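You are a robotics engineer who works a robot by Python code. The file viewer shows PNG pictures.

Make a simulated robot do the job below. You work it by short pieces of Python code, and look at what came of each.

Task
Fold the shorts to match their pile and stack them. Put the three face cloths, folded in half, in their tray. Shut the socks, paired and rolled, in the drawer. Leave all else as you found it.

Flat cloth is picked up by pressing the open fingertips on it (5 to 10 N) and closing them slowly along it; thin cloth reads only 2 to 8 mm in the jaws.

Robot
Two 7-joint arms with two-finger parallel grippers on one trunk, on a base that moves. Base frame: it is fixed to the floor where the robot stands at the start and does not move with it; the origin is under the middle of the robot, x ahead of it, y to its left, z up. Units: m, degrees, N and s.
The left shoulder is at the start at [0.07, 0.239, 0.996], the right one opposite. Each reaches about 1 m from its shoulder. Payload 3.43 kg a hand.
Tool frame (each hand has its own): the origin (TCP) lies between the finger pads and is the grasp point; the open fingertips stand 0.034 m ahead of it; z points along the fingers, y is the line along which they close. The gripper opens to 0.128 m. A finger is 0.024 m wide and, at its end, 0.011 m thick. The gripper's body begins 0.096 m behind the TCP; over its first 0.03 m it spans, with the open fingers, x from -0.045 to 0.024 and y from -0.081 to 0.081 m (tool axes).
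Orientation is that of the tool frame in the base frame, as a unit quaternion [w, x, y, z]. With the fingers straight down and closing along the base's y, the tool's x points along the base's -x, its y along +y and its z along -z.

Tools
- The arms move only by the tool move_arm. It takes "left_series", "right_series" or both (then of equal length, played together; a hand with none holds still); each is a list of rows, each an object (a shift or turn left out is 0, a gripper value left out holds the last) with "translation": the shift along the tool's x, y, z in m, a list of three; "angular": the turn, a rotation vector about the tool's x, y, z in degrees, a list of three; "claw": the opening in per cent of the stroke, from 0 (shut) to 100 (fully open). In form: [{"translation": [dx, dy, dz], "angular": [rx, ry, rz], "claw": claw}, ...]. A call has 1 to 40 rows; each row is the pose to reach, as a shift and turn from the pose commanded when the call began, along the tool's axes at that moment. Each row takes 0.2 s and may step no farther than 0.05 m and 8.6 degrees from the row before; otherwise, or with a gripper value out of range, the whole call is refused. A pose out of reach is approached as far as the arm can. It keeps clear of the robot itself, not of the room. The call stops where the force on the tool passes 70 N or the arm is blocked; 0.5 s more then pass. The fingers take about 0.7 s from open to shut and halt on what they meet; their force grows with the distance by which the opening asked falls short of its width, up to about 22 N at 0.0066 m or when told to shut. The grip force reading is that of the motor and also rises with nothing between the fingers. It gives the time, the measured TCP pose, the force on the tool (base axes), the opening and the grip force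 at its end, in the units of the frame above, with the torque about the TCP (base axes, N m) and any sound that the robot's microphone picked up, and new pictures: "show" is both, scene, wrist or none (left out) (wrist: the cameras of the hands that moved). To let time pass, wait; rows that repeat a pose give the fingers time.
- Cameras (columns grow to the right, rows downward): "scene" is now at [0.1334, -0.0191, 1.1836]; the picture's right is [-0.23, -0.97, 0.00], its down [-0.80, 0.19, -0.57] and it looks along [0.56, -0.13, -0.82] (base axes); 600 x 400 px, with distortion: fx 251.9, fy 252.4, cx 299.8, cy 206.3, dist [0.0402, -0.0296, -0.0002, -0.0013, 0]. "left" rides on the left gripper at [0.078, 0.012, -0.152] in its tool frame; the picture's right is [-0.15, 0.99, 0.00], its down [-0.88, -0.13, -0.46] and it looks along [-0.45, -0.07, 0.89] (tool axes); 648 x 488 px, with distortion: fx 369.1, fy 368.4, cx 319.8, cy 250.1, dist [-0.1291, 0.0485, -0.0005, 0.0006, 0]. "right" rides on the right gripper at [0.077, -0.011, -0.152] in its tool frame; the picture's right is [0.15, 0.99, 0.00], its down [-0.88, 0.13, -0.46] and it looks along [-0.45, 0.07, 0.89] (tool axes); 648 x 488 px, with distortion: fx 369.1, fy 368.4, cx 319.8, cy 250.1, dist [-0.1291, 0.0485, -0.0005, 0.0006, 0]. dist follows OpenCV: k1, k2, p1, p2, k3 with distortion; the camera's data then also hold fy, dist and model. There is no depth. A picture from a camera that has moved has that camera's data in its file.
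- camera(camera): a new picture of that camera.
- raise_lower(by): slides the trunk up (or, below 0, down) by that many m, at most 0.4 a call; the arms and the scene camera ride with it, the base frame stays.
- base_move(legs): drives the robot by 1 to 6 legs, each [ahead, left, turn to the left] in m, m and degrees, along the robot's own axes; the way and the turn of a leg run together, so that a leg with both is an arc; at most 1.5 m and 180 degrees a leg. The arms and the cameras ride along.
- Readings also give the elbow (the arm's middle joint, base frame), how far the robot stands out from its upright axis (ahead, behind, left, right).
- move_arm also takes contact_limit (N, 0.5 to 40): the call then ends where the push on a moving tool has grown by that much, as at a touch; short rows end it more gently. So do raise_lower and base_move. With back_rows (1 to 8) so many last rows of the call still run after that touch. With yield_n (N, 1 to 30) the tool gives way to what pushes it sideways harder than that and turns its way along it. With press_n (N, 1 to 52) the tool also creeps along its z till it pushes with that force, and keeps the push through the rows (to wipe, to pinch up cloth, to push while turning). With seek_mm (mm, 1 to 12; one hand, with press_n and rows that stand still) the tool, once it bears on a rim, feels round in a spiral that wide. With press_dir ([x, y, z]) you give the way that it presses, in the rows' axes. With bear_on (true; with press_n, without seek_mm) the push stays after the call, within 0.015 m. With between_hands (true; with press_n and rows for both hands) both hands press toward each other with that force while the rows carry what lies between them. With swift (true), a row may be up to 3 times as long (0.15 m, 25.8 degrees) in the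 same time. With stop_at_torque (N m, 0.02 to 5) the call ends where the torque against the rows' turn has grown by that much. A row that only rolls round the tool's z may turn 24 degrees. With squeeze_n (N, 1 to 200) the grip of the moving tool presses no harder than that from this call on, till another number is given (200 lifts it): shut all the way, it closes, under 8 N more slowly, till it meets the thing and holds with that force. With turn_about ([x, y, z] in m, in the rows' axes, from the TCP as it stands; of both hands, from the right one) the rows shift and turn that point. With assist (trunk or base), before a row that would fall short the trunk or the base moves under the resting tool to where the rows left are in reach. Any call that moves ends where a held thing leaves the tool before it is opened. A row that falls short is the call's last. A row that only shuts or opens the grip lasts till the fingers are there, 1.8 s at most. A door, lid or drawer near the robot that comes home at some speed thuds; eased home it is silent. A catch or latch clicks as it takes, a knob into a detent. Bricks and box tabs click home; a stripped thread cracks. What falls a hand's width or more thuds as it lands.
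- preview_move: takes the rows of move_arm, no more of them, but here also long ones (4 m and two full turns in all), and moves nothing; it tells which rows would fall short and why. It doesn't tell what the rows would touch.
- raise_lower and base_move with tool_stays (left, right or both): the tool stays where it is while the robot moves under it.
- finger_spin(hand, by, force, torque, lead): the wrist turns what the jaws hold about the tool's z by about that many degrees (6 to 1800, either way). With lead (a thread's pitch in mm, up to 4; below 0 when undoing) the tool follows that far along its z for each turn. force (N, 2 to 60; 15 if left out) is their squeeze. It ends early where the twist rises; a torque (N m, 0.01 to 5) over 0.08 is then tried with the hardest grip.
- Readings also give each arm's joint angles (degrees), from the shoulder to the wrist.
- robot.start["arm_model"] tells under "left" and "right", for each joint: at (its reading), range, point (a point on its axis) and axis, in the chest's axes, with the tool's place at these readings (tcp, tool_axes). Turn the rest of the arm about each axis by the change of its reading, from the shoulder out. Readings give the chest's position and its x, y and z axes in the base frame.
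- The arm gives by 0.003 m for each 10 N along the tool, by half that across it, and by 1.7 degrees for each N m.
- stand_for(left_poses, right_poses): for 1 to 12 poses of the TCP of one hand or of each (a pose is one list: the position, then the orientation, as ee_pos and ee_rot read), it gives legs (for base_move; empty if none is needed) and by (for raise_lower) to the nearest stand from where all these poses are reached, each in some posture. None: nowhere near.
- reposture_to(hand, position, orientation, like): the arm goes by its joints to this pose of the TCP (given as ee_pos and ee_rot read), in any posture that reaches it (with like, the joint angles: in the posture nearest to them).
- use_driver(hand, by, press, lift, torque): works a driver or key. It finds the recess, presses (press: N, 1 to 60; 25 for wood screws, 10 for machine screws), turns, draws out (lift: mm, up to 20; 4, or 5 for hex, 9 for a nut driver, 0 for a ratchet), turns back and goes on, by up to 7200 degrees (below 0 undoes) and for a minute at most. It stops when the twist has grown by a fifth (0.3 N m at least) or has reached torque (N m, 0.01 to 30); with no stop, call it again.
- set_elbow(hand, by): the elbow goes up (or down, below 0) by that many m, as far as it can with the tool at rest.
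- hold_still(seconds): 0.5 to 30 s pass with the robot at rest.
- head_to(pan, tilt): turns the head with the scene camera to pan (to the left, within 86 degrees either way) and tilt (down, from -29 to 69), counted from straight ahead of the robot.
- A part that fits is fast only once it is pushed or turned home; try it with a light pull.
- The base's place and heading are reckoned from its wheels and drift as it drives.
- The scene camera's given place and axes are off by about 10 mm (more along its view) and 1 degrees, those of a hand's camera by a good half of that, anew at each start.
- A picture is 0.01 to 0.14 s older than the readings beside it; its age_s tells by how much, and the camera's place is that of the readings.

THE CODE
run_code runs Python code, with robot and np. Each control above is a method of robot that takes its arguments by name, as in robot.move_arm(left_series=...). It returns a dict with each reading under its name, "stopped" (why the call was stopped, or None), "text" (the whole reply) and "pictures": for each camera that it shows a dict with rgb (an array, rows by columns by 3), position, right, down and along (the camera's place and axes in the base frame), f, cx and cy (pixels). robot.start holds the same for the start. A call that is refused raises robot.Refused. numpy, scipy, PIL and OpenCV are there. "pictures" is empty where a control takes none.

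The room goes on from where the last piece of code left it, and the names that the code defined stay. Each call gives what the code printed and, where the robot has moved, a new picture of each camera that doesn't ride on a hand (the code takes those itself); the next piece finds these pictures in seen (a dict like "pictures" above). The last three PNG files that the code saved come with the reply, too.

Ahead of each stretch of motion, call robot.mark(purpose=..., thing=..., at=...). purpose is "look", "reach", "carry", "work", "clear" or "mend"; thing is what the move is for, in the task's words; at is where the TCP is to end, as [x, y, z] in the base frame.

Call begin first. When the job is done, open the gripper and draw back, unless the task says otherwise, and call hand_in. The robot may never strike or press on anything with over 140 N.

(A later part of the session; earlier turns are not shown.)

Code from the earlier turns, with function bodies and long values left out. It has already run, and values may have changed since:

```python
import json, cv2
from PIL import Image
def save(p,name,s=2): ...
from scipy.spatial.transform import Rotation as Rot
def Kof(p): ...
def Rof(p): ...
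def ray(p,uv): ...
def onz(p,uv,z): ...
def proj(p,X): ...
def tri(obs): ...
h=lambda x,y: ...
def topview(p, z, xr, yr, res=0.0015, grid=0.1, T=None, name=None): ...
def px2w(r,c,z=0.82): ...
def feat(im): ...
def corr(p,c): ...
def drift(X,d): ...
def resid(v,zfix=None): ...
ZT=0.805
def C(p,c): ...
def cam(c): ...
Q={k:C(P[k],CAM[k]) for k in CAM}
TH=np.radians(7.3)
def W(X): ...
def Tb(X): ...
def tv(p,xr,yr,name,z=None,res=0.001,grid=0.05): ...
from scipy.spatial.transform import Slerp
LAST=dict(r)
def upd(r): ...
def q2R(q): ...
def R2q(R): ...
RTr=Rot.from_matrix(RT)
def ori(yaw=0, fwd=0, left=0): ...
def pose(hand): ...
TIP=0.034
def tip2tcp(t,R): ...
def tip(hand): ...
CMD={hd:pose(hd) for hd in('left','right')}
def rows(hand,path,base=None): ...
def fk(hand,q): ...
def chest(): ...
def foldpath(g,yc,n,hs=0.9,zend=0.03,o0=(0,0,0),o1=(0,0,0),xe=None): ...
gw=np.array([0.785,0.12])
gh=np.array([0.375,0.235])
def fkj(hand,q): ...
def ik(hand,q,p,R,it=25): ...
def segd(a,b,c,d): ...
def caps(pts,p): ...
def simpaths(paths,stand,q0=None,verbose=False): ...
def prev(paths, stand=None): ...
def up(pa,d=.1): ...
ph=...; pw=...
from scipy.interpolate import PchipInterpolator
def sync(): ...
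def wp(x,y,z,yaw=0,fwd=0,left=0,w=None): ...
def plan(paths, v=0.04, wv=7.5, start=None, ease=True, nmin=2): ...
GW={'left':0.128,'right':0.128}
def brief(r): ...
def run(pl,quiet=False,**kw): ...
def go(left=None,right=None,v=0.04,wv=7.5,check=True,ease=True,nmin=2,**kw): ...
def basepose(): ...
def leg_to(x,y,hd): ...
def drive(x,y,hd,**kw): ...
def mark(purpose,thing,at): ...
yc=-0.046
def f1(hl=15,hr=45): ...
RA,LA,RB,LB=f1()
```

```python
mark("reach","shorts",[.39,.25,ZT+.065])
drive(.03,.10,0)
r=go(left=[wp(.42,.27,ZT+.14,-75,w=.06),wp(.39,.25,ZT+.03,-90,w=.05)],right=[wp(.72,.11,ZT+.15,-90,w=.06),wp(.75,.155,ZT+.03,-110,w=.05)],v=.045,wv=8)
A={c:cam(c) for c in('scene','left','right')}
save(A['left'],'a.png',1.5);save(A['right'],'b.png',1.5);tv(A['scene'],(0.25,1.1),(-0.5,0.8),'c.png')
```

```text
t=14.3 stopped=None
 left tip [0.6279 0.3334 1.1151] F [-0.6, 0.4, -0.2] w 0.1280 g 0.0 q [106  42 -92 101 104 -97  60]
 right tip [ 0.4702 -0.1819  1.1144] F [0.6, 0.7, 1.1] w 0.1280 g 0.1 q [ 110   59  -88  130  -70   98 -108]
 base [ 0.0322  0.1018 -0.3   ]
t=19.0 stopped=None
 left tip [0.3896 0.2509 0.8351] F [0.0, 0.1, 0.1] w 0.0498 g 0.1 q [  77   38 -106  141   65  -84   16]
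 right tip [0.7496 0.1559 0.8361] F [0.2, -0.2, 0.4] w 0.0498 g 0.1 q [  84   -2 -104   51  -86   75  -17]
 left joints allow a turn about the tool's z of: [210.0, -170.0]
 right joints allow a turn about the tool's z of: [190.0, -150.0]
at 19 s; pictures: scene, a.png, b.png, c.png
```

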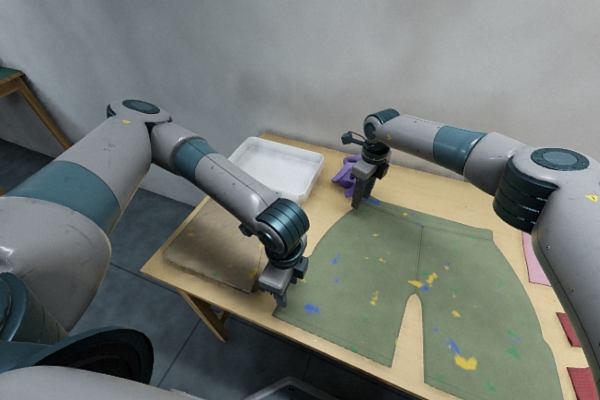

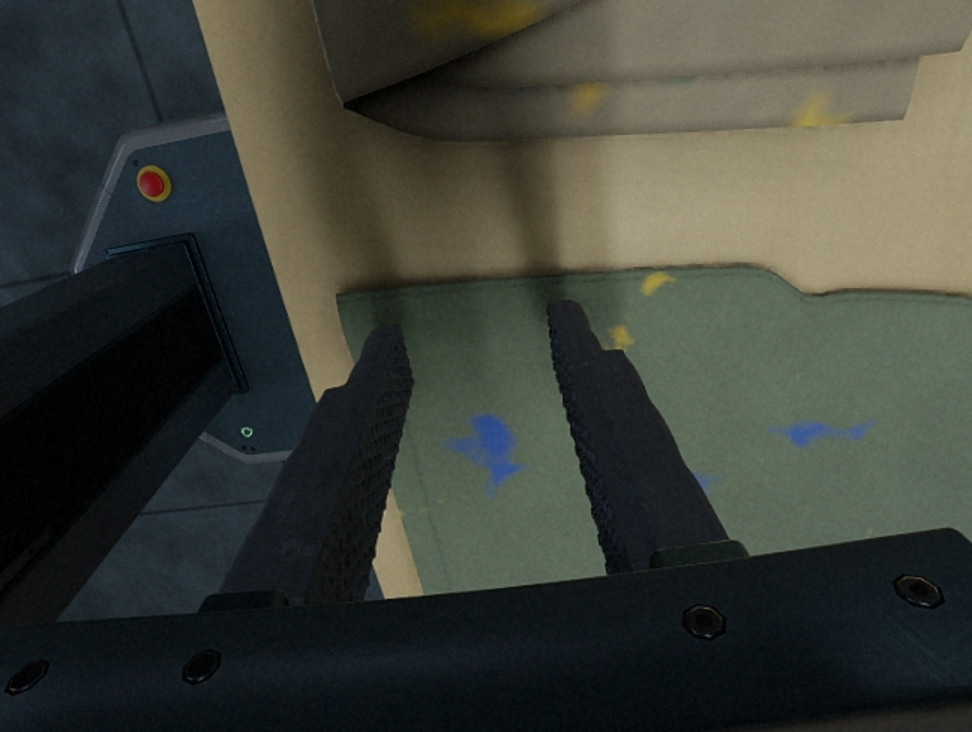

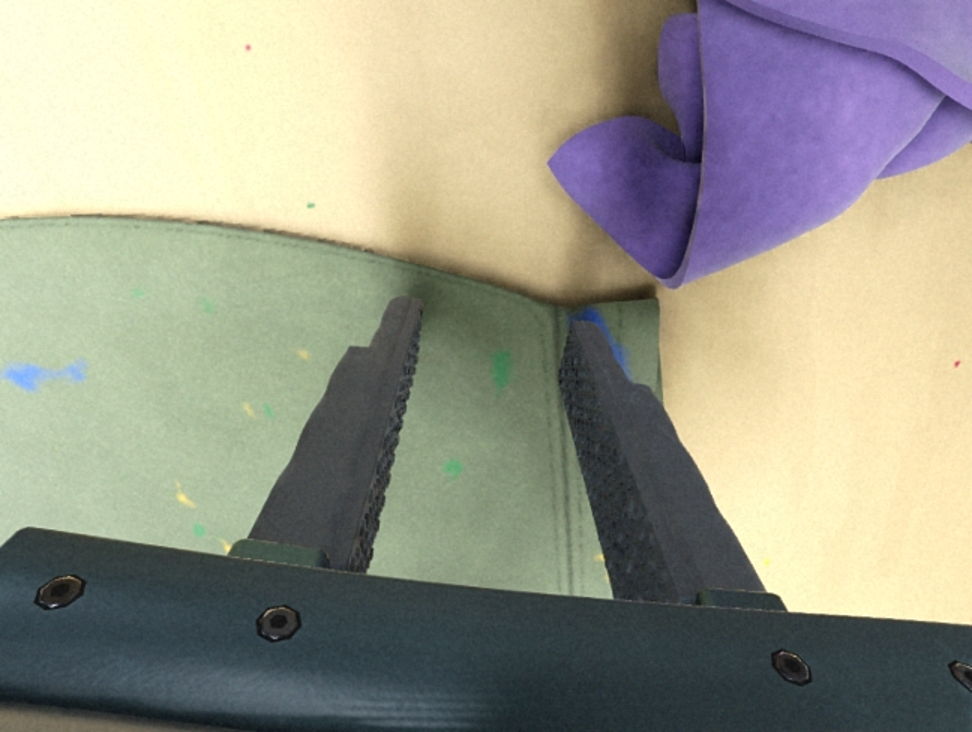

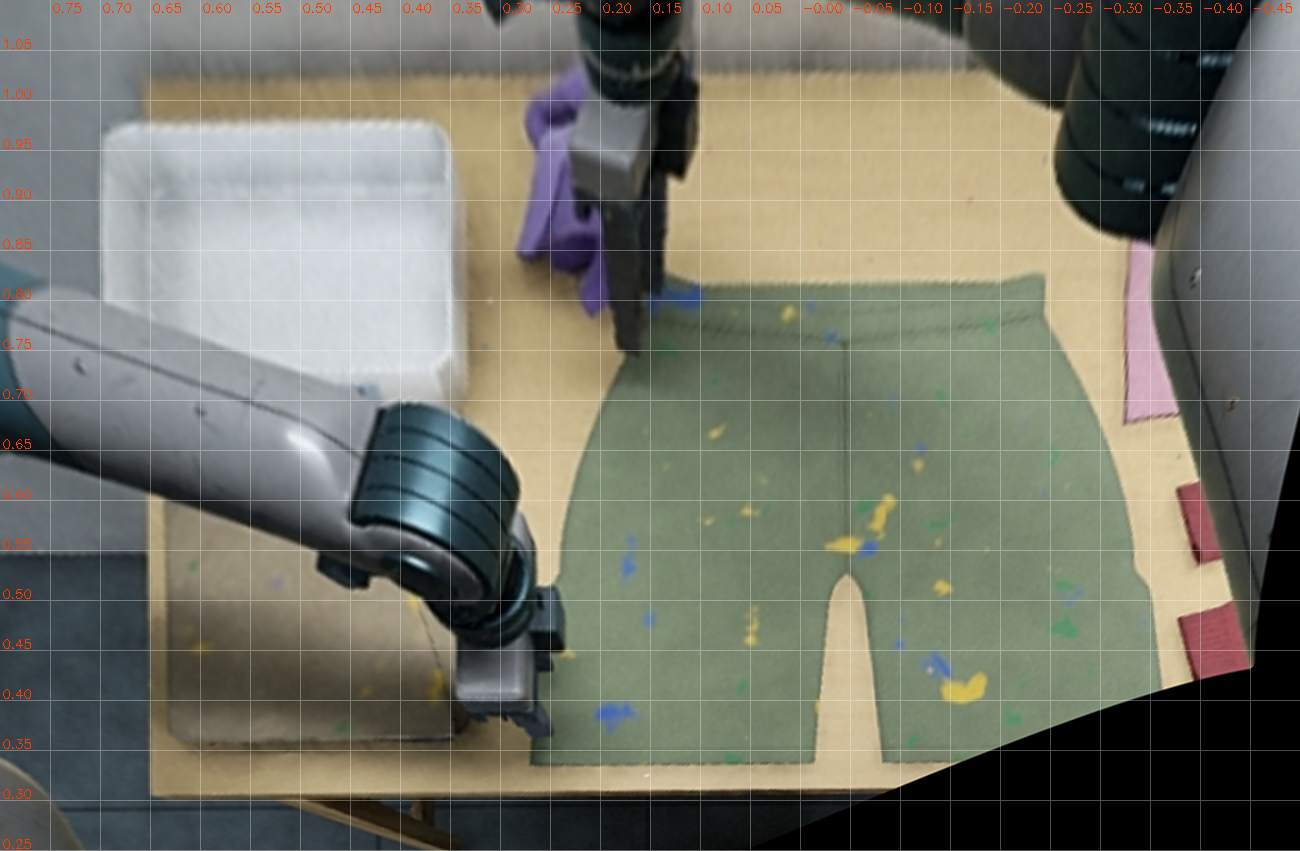

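```python
def footprint(p,hand,z,name,s=1.5,pose_=None,w=None):
    im=cv2.resize(p['rgb'],None,fx=s,fy=s,interpolation=cv2.INTER_CUBIC);pp,R=pose_ or pose(hand);w=w or LAST[hand+'_gripper_width']
    for sg in(1,-1):
        c=np.array([pp+R.apply([a,sg*(w/2+b),TIP]) for a,b in[(-.012,0),(.012,0),(.012,.011),(-.012,.011)]])
        cv2.polylines(im,[((proj(p,W(c))+.5)*s-.5).round().astype(np.int32)],True,(255,255,0),1)
        c[:,2]=z;cv2.polylines(im,[((proj(p,W(c))+.5)*s-.5).round().astype(np.int32)],True,(255,0,0),1)
    Image.fromarray(im).save(name)
h15=lambda x,y:((x+.5)/1.5-.5,(y+.5)/1.5-.5)
X,e=tri([(A['left'],h15(337,294)),(A['scene'],proj(A['scene'],W([.335,.270,ZT]))[0])]);print(Tb(X),e)
X,e=tri([(A['right'],h15(501,368)),(Q['left1'],proj(Q['left1'],W([.751,.131,ZT]))[0])]);print(Tb(X),e)
print(Tb(onz(A['left'],[h15(337,294),h15(490,445),h15(815,433)],ZT)),Tb(onz(A['right'],[h15(501,368),h15(657,298),h15(30,377)],ZT)))
footprint(A['left'],'left',ZT,'a.png');footprint(A['right'],'right',ZT,'b.png')
```

```text
[0.3342 0.2686 0.8096] [0.0005, 0.0005]
[0.7501 0.1306 0.8085] [0.0013, 0.0013]
[[0.3331 0.2669 0.805 ]
 [0.3856 0.1841 0.805 ]
 [0.5437 0.1663 0.805 ]] [[0.7504 0.1276 0.805 ]
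 [0.8185 0.1459 0.805 ]
 [0.5349 0.1675 0.805 ]]
at 19 s; pictures: a.png, b.png
```

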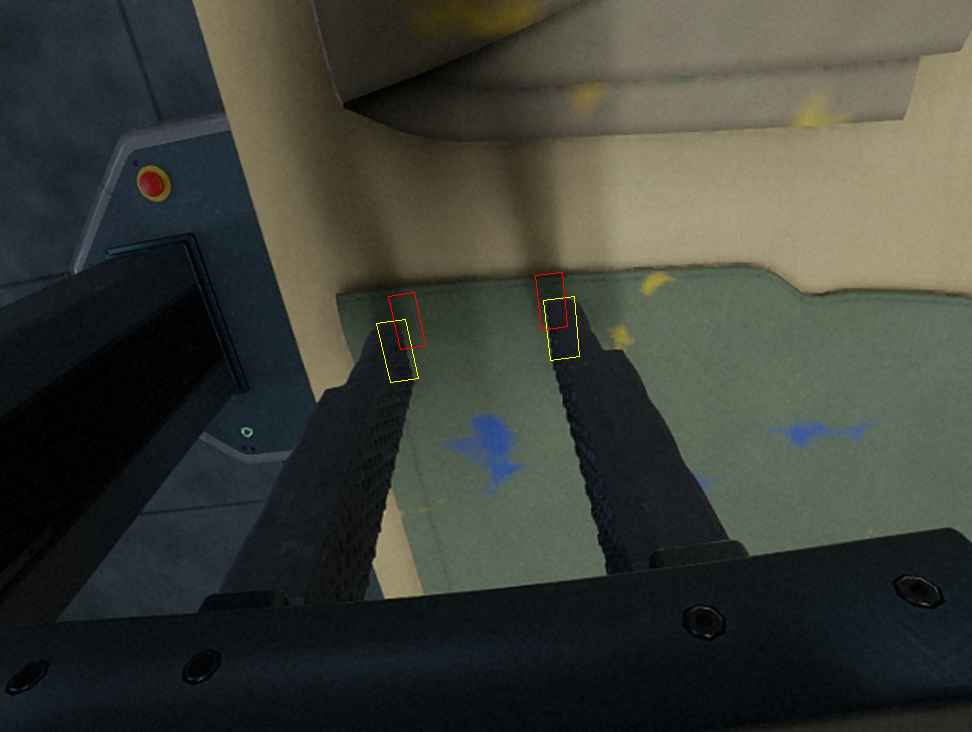

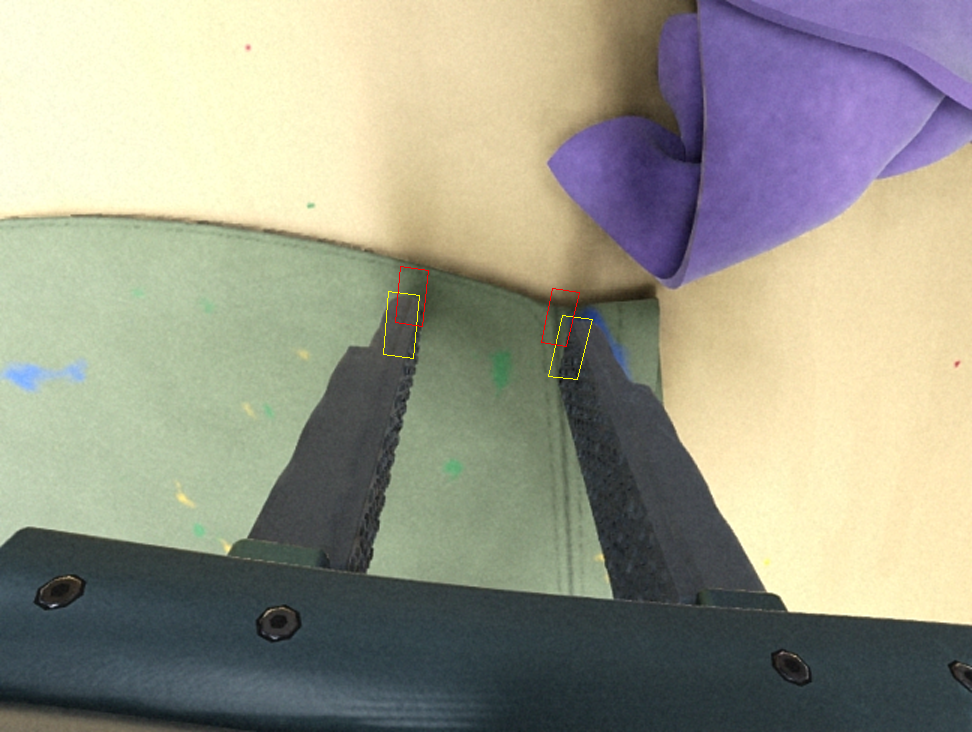

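```python
def pinch(spec,force=7,settle=5,n=10,hold=3,**kw):
    # spec: hand -> shift (table axes) made while the fingers close
    pl={}
    for h_,d in spec.items():
        p,R=CMD[h_];w0=GW[h_];d=np.array(d,float)
        pl[h_]=[(p,R,w0)]*settle+[(p+d*(i+1)/n,R,w0*(1-(i+1)/n)) for i in range(n)]+[(p+d,R,0.0)]*hold
    return run(pl,press_n=force,**kw)
mark("reach","shorts",[.41,.248,.84])
go(left=[wp(.39,.248,.815,-90)],right=[wp(.747,.148,.815,-110)],quiet=True)
r=pinch({'left':[.022,0,0],'right':[-.022*.94,.022*.34,0]})
A={c:cam(c) for c in('scene','left','right')}
save(A['left'],'a.png',1.5);save(A['right'],'b.png',1.5)
```

```text
t=24.0 stopped=None
 left tip [0.4107 0.2477 0.8025] F [-2.4, -0.2, 6.1] w 0.0066 g 7.2 q [  75   37 -107  135   63  -81   12]
 right tip [0.7262 0.1555 0.8041] F [2.1, -0.2, 7.1] w 0.0059 g 4.9 q [  82   -1 -106   57  -89   72  -11]
 left joints allow a turn about the tool's z of: [200.0, -180.0]
 right joints allow a turn about the tool's z of: [180.0, -160.0]
at 24 s; pictures: scene, a.png, b.png
```

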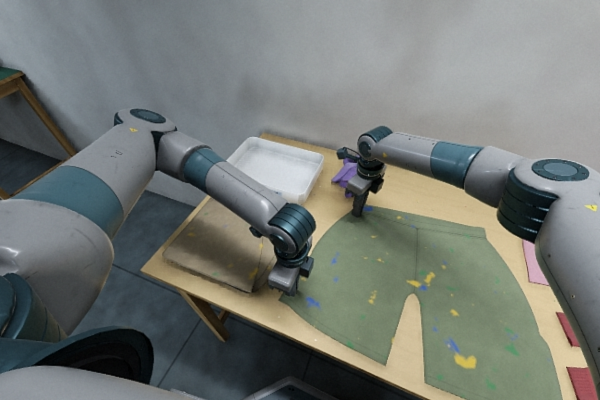

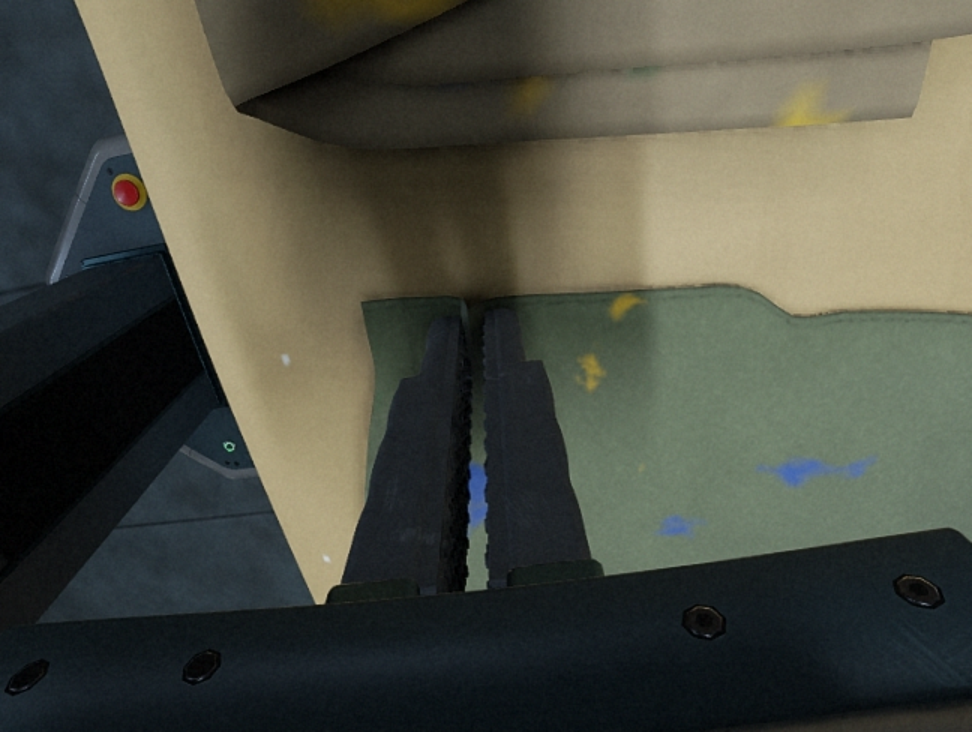

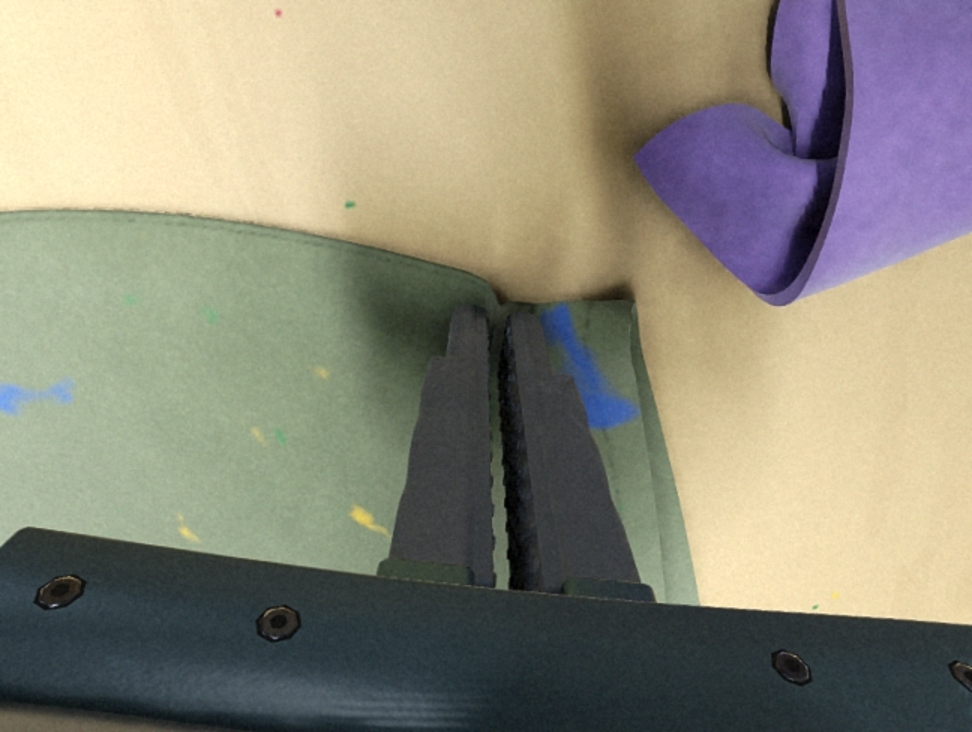

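```python
ZT=0.803
mark("work","shorts",[.415,-.318,ZT+.06])
r=go(right=[wp(.727,.138,ZT+.06,-107,0,4),wp(.728,yc+.15,ZT+.118,-103,0,12)],left=[wp(.412,.215,ZT+.11,-90),wp(.415,yc+.155,ZT+.225,-90)],v=.035)
A={c:cam(c) for c in('scene','left','right')}
save(A['left'],'a.png',1.5);save(A['right'],'b.png',1.5);save(A['scene'],'c.png')
```

```text
t=27.5 stopped=None
 left tip [0.4143 0.1082 1.0254] F [0.5, 0.3, -0.1] w 0.0066 g 7.0 q [ 96  16 -87 131  97 -90  25]
 right tip [0.7281 0.1027 0.9165] F [0.0, 0.6, -0.2] w 0.0059 g 4.0 q [ 88  16 -97  74 -83  72 -20]
 left joints allow a turn about the tool's z of: [190.0, -150.0]
 right joints allow a turn about the tool's z of: [210.0, -150.0]
at 28 s; pictures: scene, a.png, b.png, c.png
```

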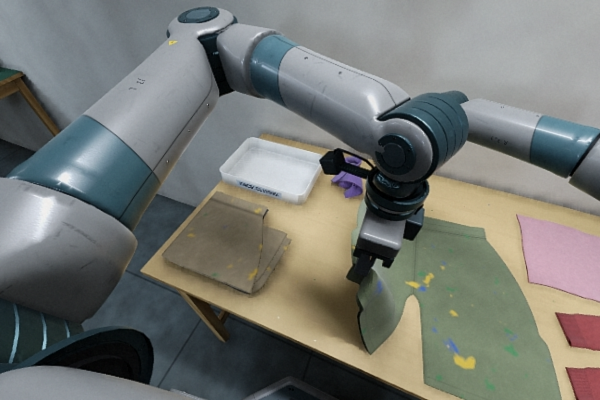

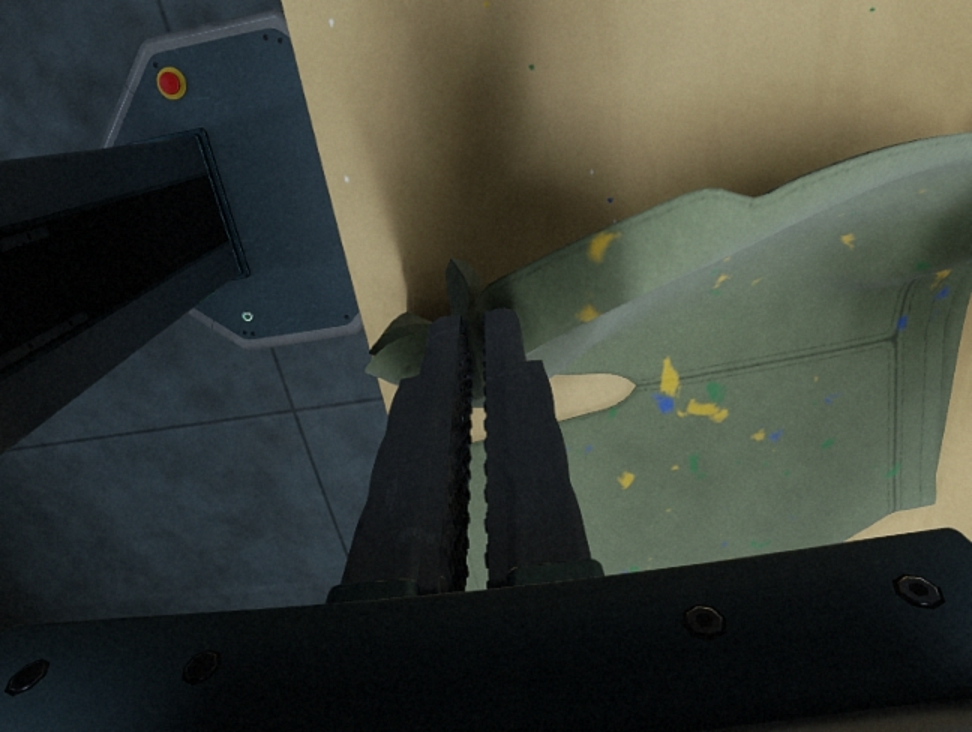

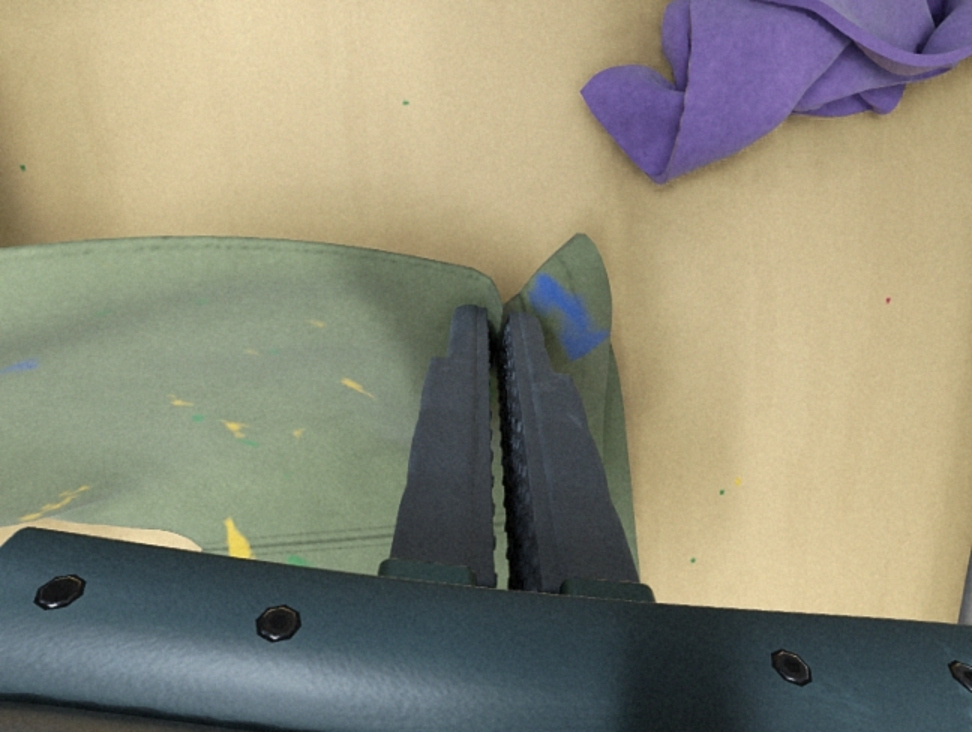

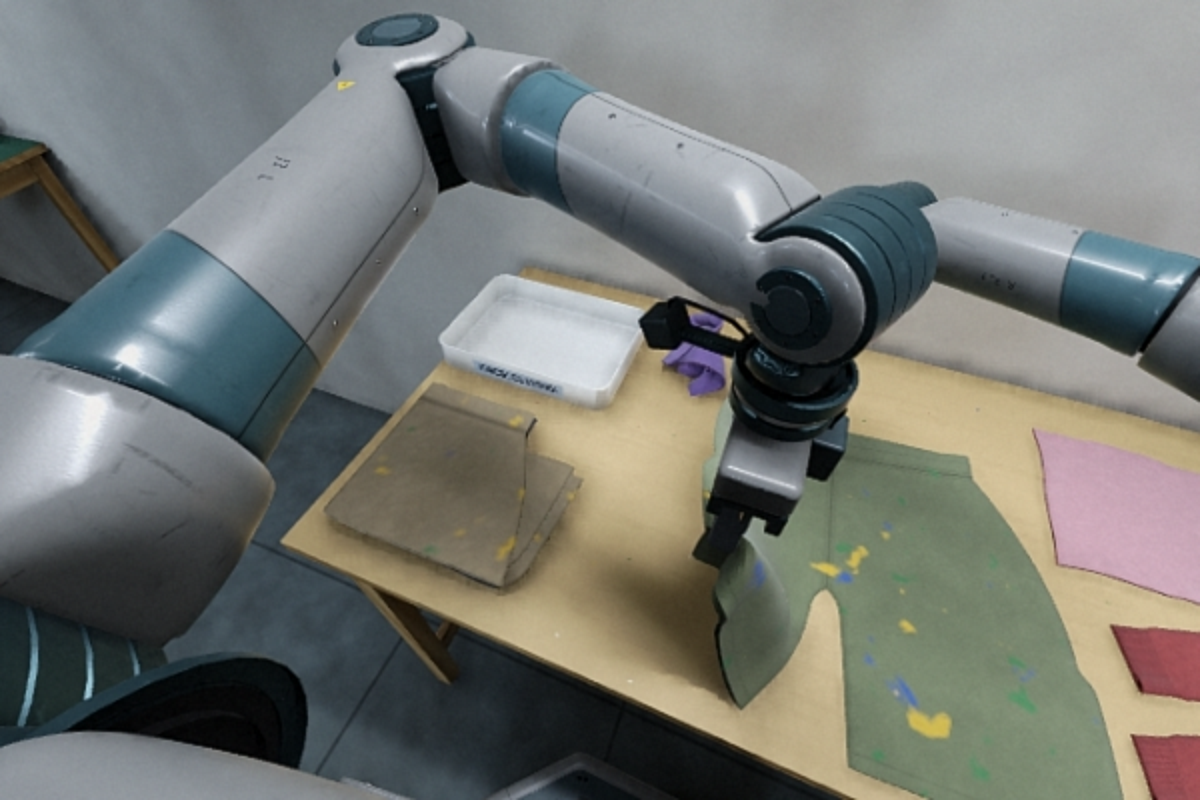

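```python
b=basepose()
drive(b[0],b[1]-.30,b[2])
A={c:cam(c) for c in('scene','left','right')}
save(A['left'],'a.png',1.5);save(A['right'],'b.png',1.5);tv(A['scene'],(0.25,1.1),(-0.7,0.6),'c.png')
```

```text
t=30.1 stopped=None
 left tip [ 0.4166 -0.1979  1.0254] F [0.2, 0.4, -0.2] w 0.0066 g 7.8 q [ 96  16 -87 131  97 -90  25]
 right tip [ 0.7307 -0.2041  0.9169] F [0.1, -0.7, -0.2] w 0.0059 g 4.5 q [ 88  16 -97  74 -83  72 -20]
 base [ 0.0374 -0.202  -0.5   ]
at 30 s; pictures: scene, a.png, b.png, c.png
```

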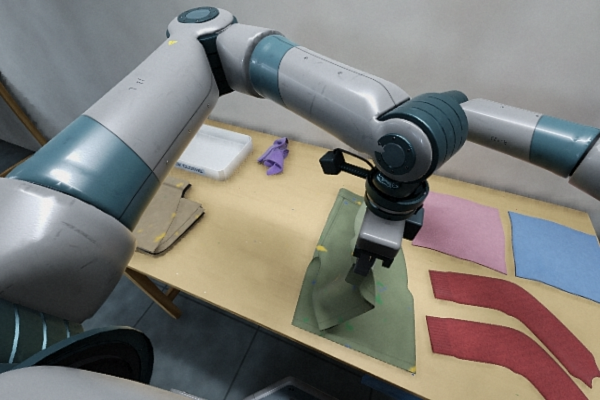

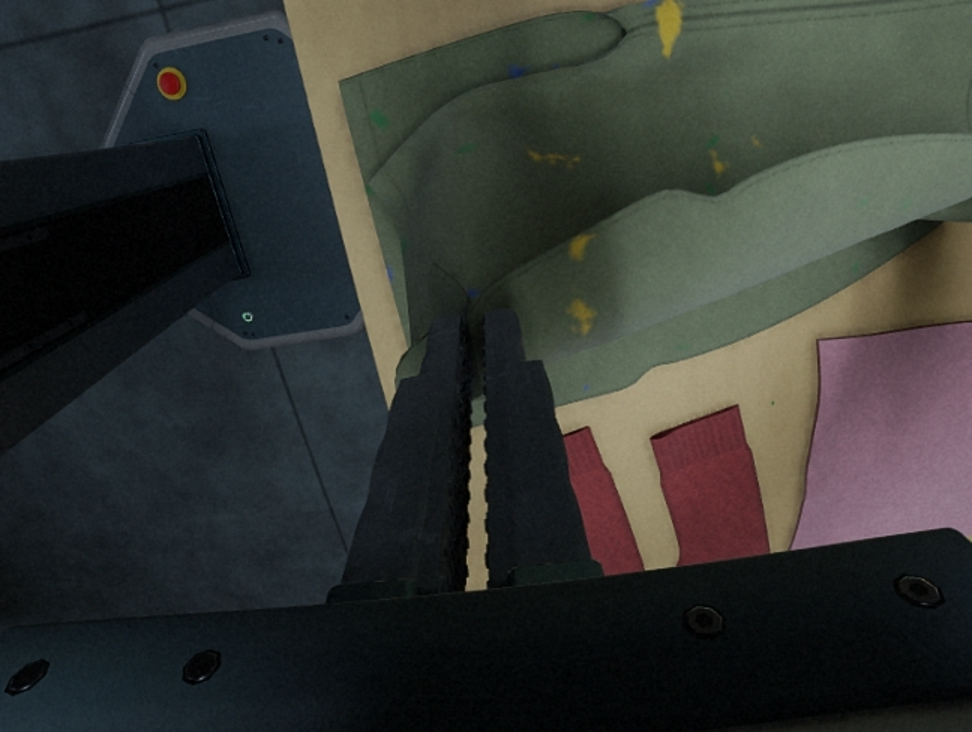

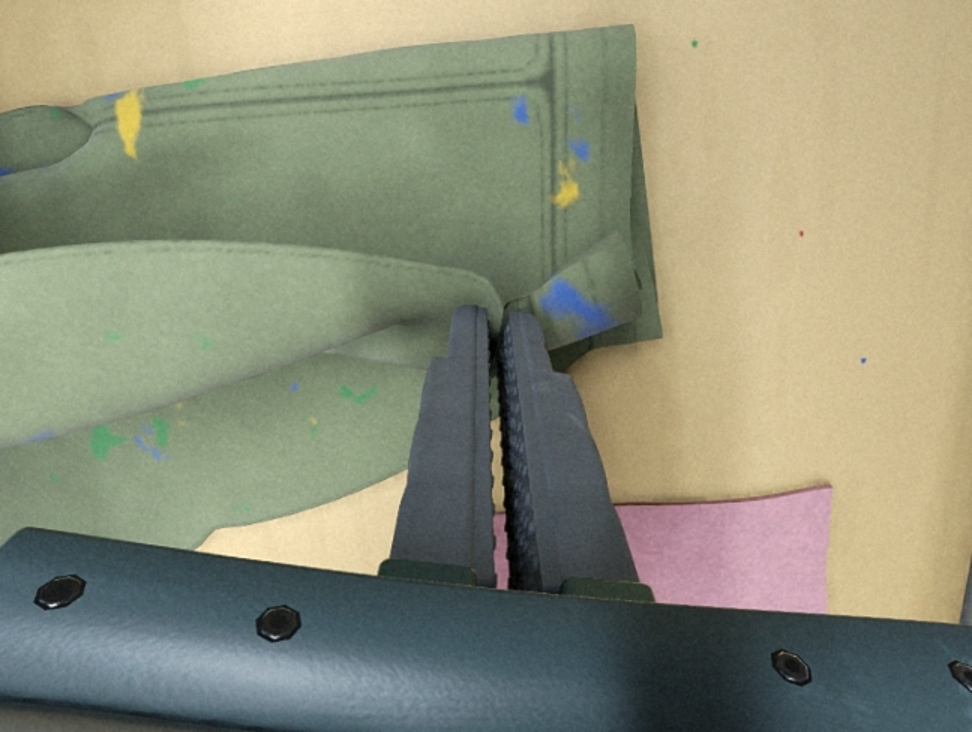

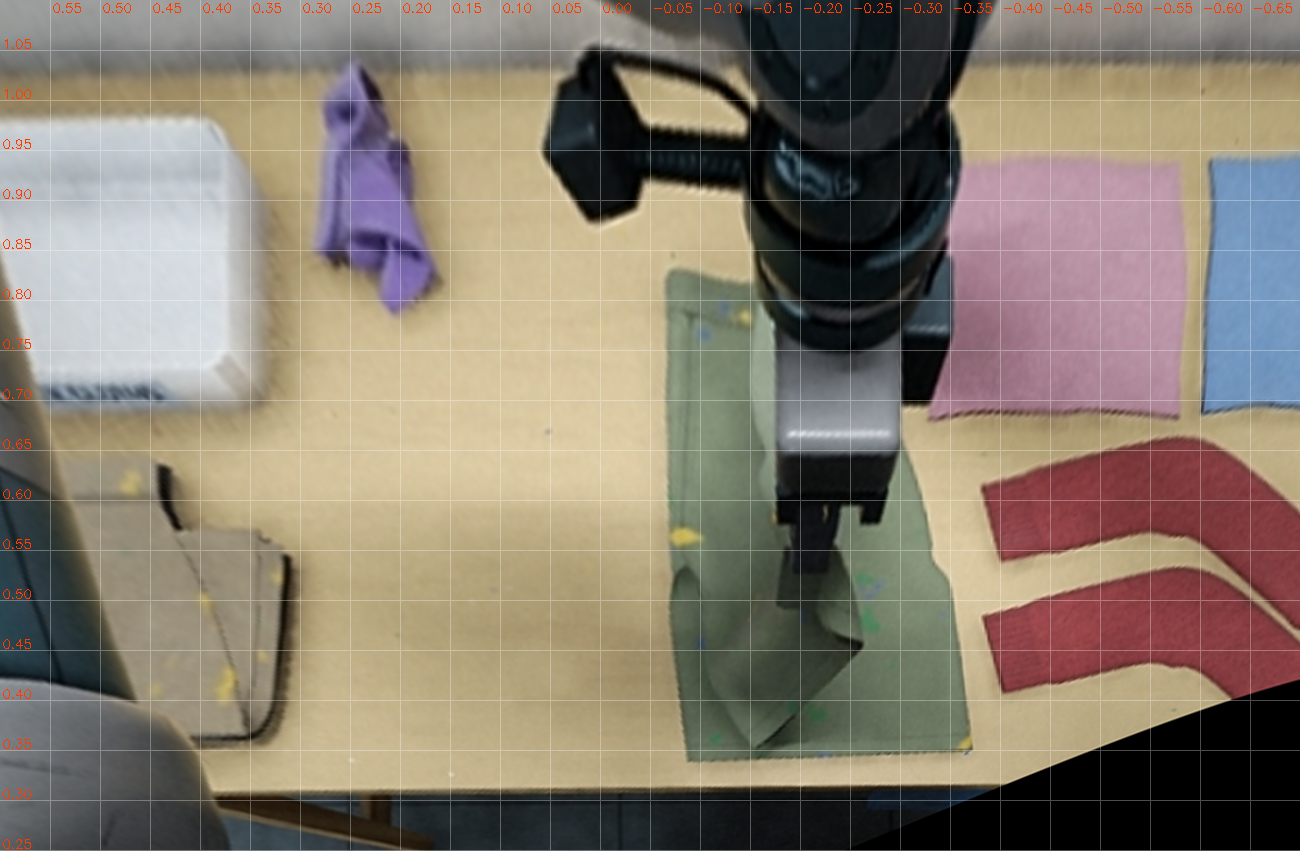

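```python
save(A['scene']['rgb'][170:390,260:450],'a.png',5)
def sc(x,y,z=None,p=None): return proj(p or A['scene'],W([x,y,ZT if z is None else z]))[0]
for nm,c,uv,xy in [('inner hem','left',(369,186),(.348,-.154)),('crotch','left',(627,33),(.533,-.085)),('seam top','right',(548,78),(.787,-.085)),('yellow','right',(566,192),(.784,-.141)),('lower inner hem','left',(341,80),(.340,-.088)),('fold waist','right',(632,25),(.829,-.068))]:
    X,e=tri([(A[c],h15(*uv)),(A['scene'],sc(*xy))]);print(nm,Tb(X),e)
print(Tb(onz(A['right'],h15(662,337),ZT+.004)))
```

```text
inner hem [ 0.3457 -0.1566  0.8139] [0.0024, 0.0024]
crotch [ 0.5319 -0.0862  0.8052] [0.0009, 0.0009]
seam top [ 0.7686 -0.0908  0.8209] [0.0035, 0.0035]
yellow [ 0.7747 -0.1453  0.8125] [0.0039, 0.0039]
lower inner hem [ 0.3402 -0.0879  0.8022] [0.0, 0.0]
fold waist [ 0.8105 -0.0717  0.8206] [0.0009, 0.0009]
[ 0.8249 -0.2307  0.807 ]
at 30 s; pictures: a.png
```

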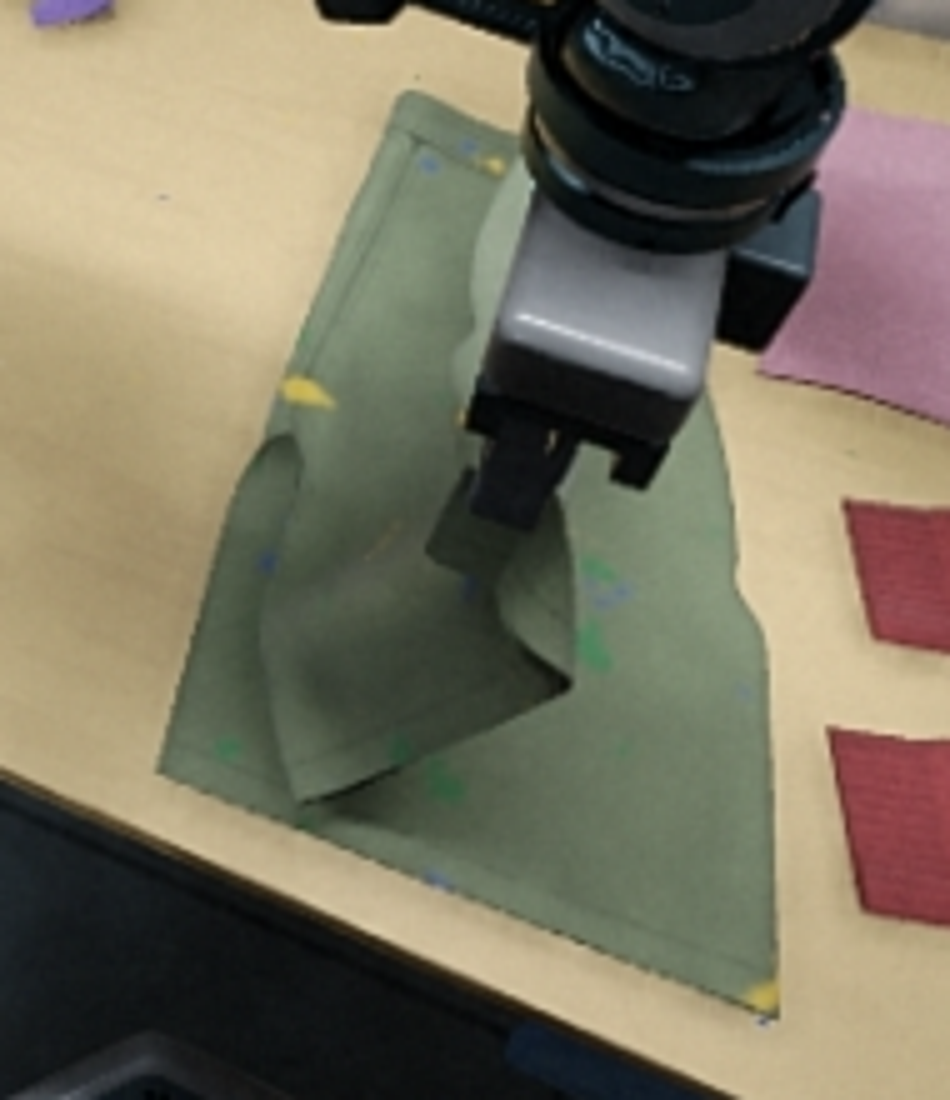

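```python
mark("mend","shorts",[.415,-.03,ZT+.29])
r=go(right=[wp(.730,-.15,ZT+.15,-100,0,10),wp(.730,-.09,ZT+.172,-100,0,8),wp(.730,-.02,ZT+.168,-100,0,8)],
     left=[wp(.415,-.15,ZT+.248,-90),wp(.413,-.09,ZT+.265,-90),wp(.410,-.02,ZT+.25,-90)],v=.03,quiet=True)
B={c:cam(c) for c in('scene',)};save(B['scene'],'c.png')
mark("work","shorts",[.412,-.315,ZT+.065])
r=go(right=[wp(.730,-.105,ZT+.10,-95,0,25),wp(.730,-.20,ZT+.032,-88,0,42)],left=[wp(.411,-.16,ZT+.14,-90,0,8),wp(.412,-.31,ZT+.032,-90,0,18)],v=.025)
A={c:cam(c) for c in('scene','left','right')}
save(A['left'],'a.png',1.5);save(A['right'],'b.png',1.5);tv(A['scene'],(0.25,1.1),(-0.7,0.6),'c.png')
```

```text
t=38.4 stopped=None
 left tip [ 0.4123 -0.3109  0.835 ] F [0.0, 1.3, 0.4] w 0.0066 g 7.3 q [  78  -11 -104   99   84  -96   23]
 right tip [ 0.7295 -0.2007  0.8359] F [1.0, -1.3, -0.7] w 0.0056 g 3.9 q [ 67  26 -82  72 -74  54 -59]
 left joints allow a turn about the tool's z of: [190.0, -150.0]
 right joints allow a turn about the tool's z of: [280.0, -110.0]
at 39 s; pictures: scene, a.png, b.png, c.png
```

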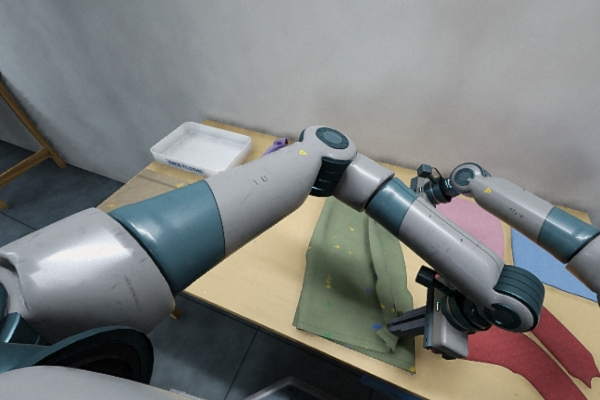

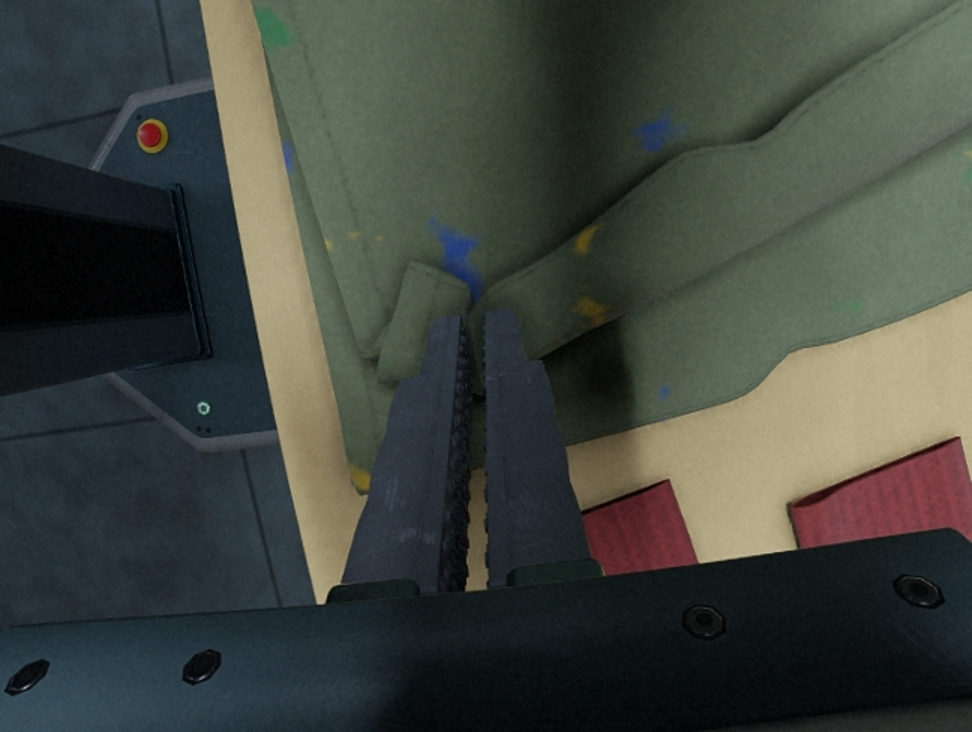

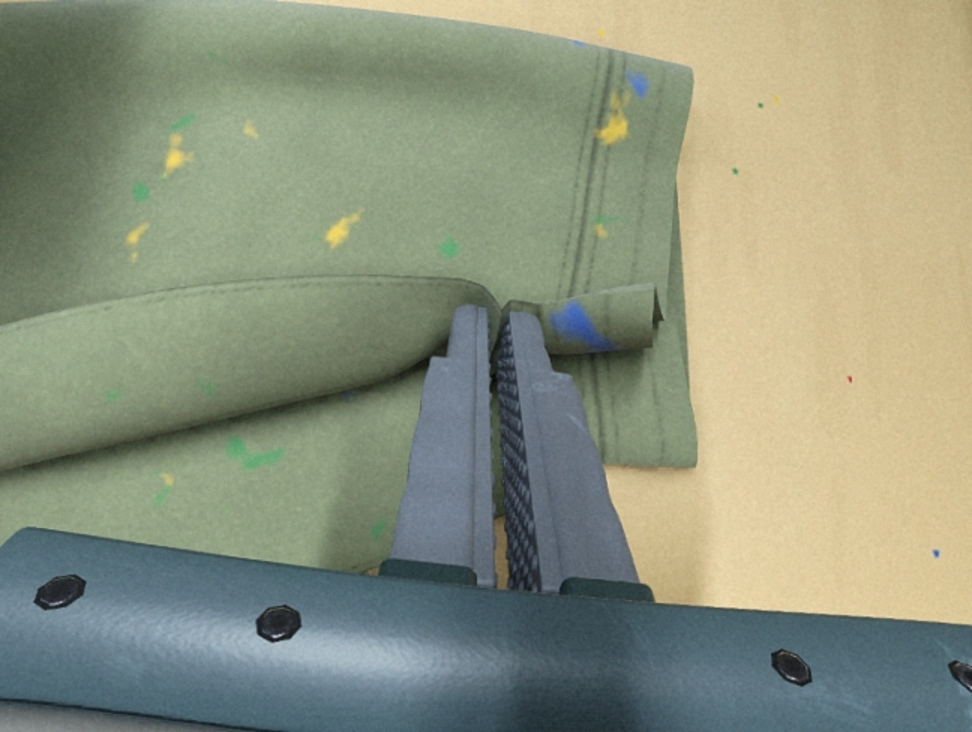

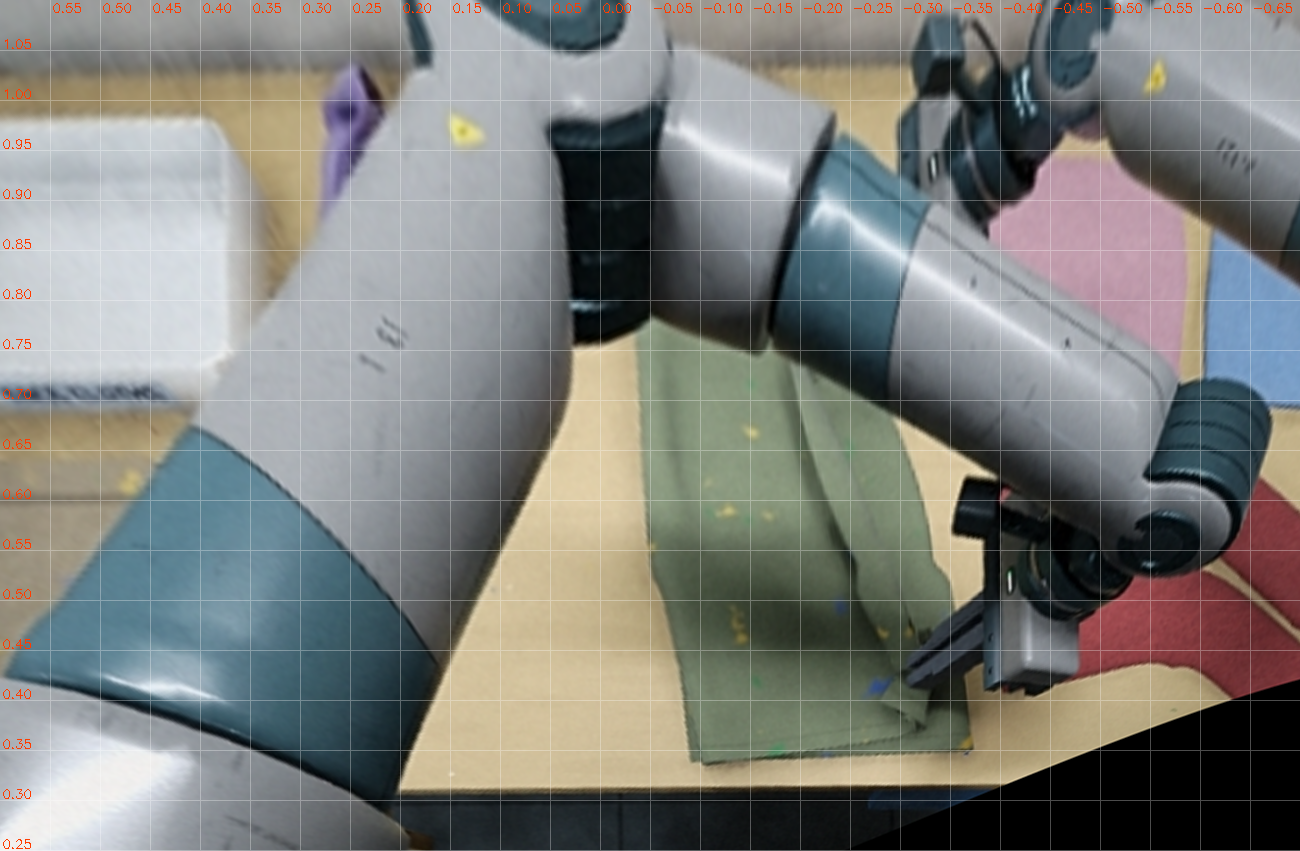

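```python
mark("work","shorts",[.41,-.325,ZT+.06])
r=go(right=[wp(.732,-.217,ZT+.028,-88,0,54)],left=[wp(.408,-.324,ZT+.028,-90,0,26)],v=.02,wv=5,quiet=True)
mark("clear","shorts",[.42,-.25,ZT+.24])
r=go(right=[wp(.742,-.219,ZT+.029,-88,0,54,w=.05),wp(.742,-.26,ZT+.06,-88,0,45),wp(.66,-.36,ZT+.16,-90,0,15)],left=[wp(.398,-.326,ZT+.029,-90,0,26,w=.05),wp(.40,-.335,ZT+.08,-90,0,15),wp(.48,-.08,ZT+.2,-90,0,0)],v=.04)
A={c:cam(c) for c in('scene','left','right')}
save(A['left'],'a.png',1.5);save(A['right'],'b.png',1.5);tv(A['scene'],(0.25,1.1),(-0.7,0.6),'c.png')
```

```text
t=43.7 stopped=None
 left tip [ 0.4794 -0.0808  1.0034] F [-0.3, -0.3, 0.5] w 0.0495 g 0.1 q [ 89  35 -83 131  93 -95   6]
 right tip [ 0.6605 -0.3603  0.9628] F [0.7, 0.3, -0.4] w 0.0498 g 0.1 q [ 88  41 -90  98 -83  76 -34]
 left joints allow a turn about the tool's z of: [170.0, -160.0]
 right joints allow a turn about the tool's z of: [210.0, -130.0]
at 44 s; pictures: scene, a.png, b.png, c.png
```

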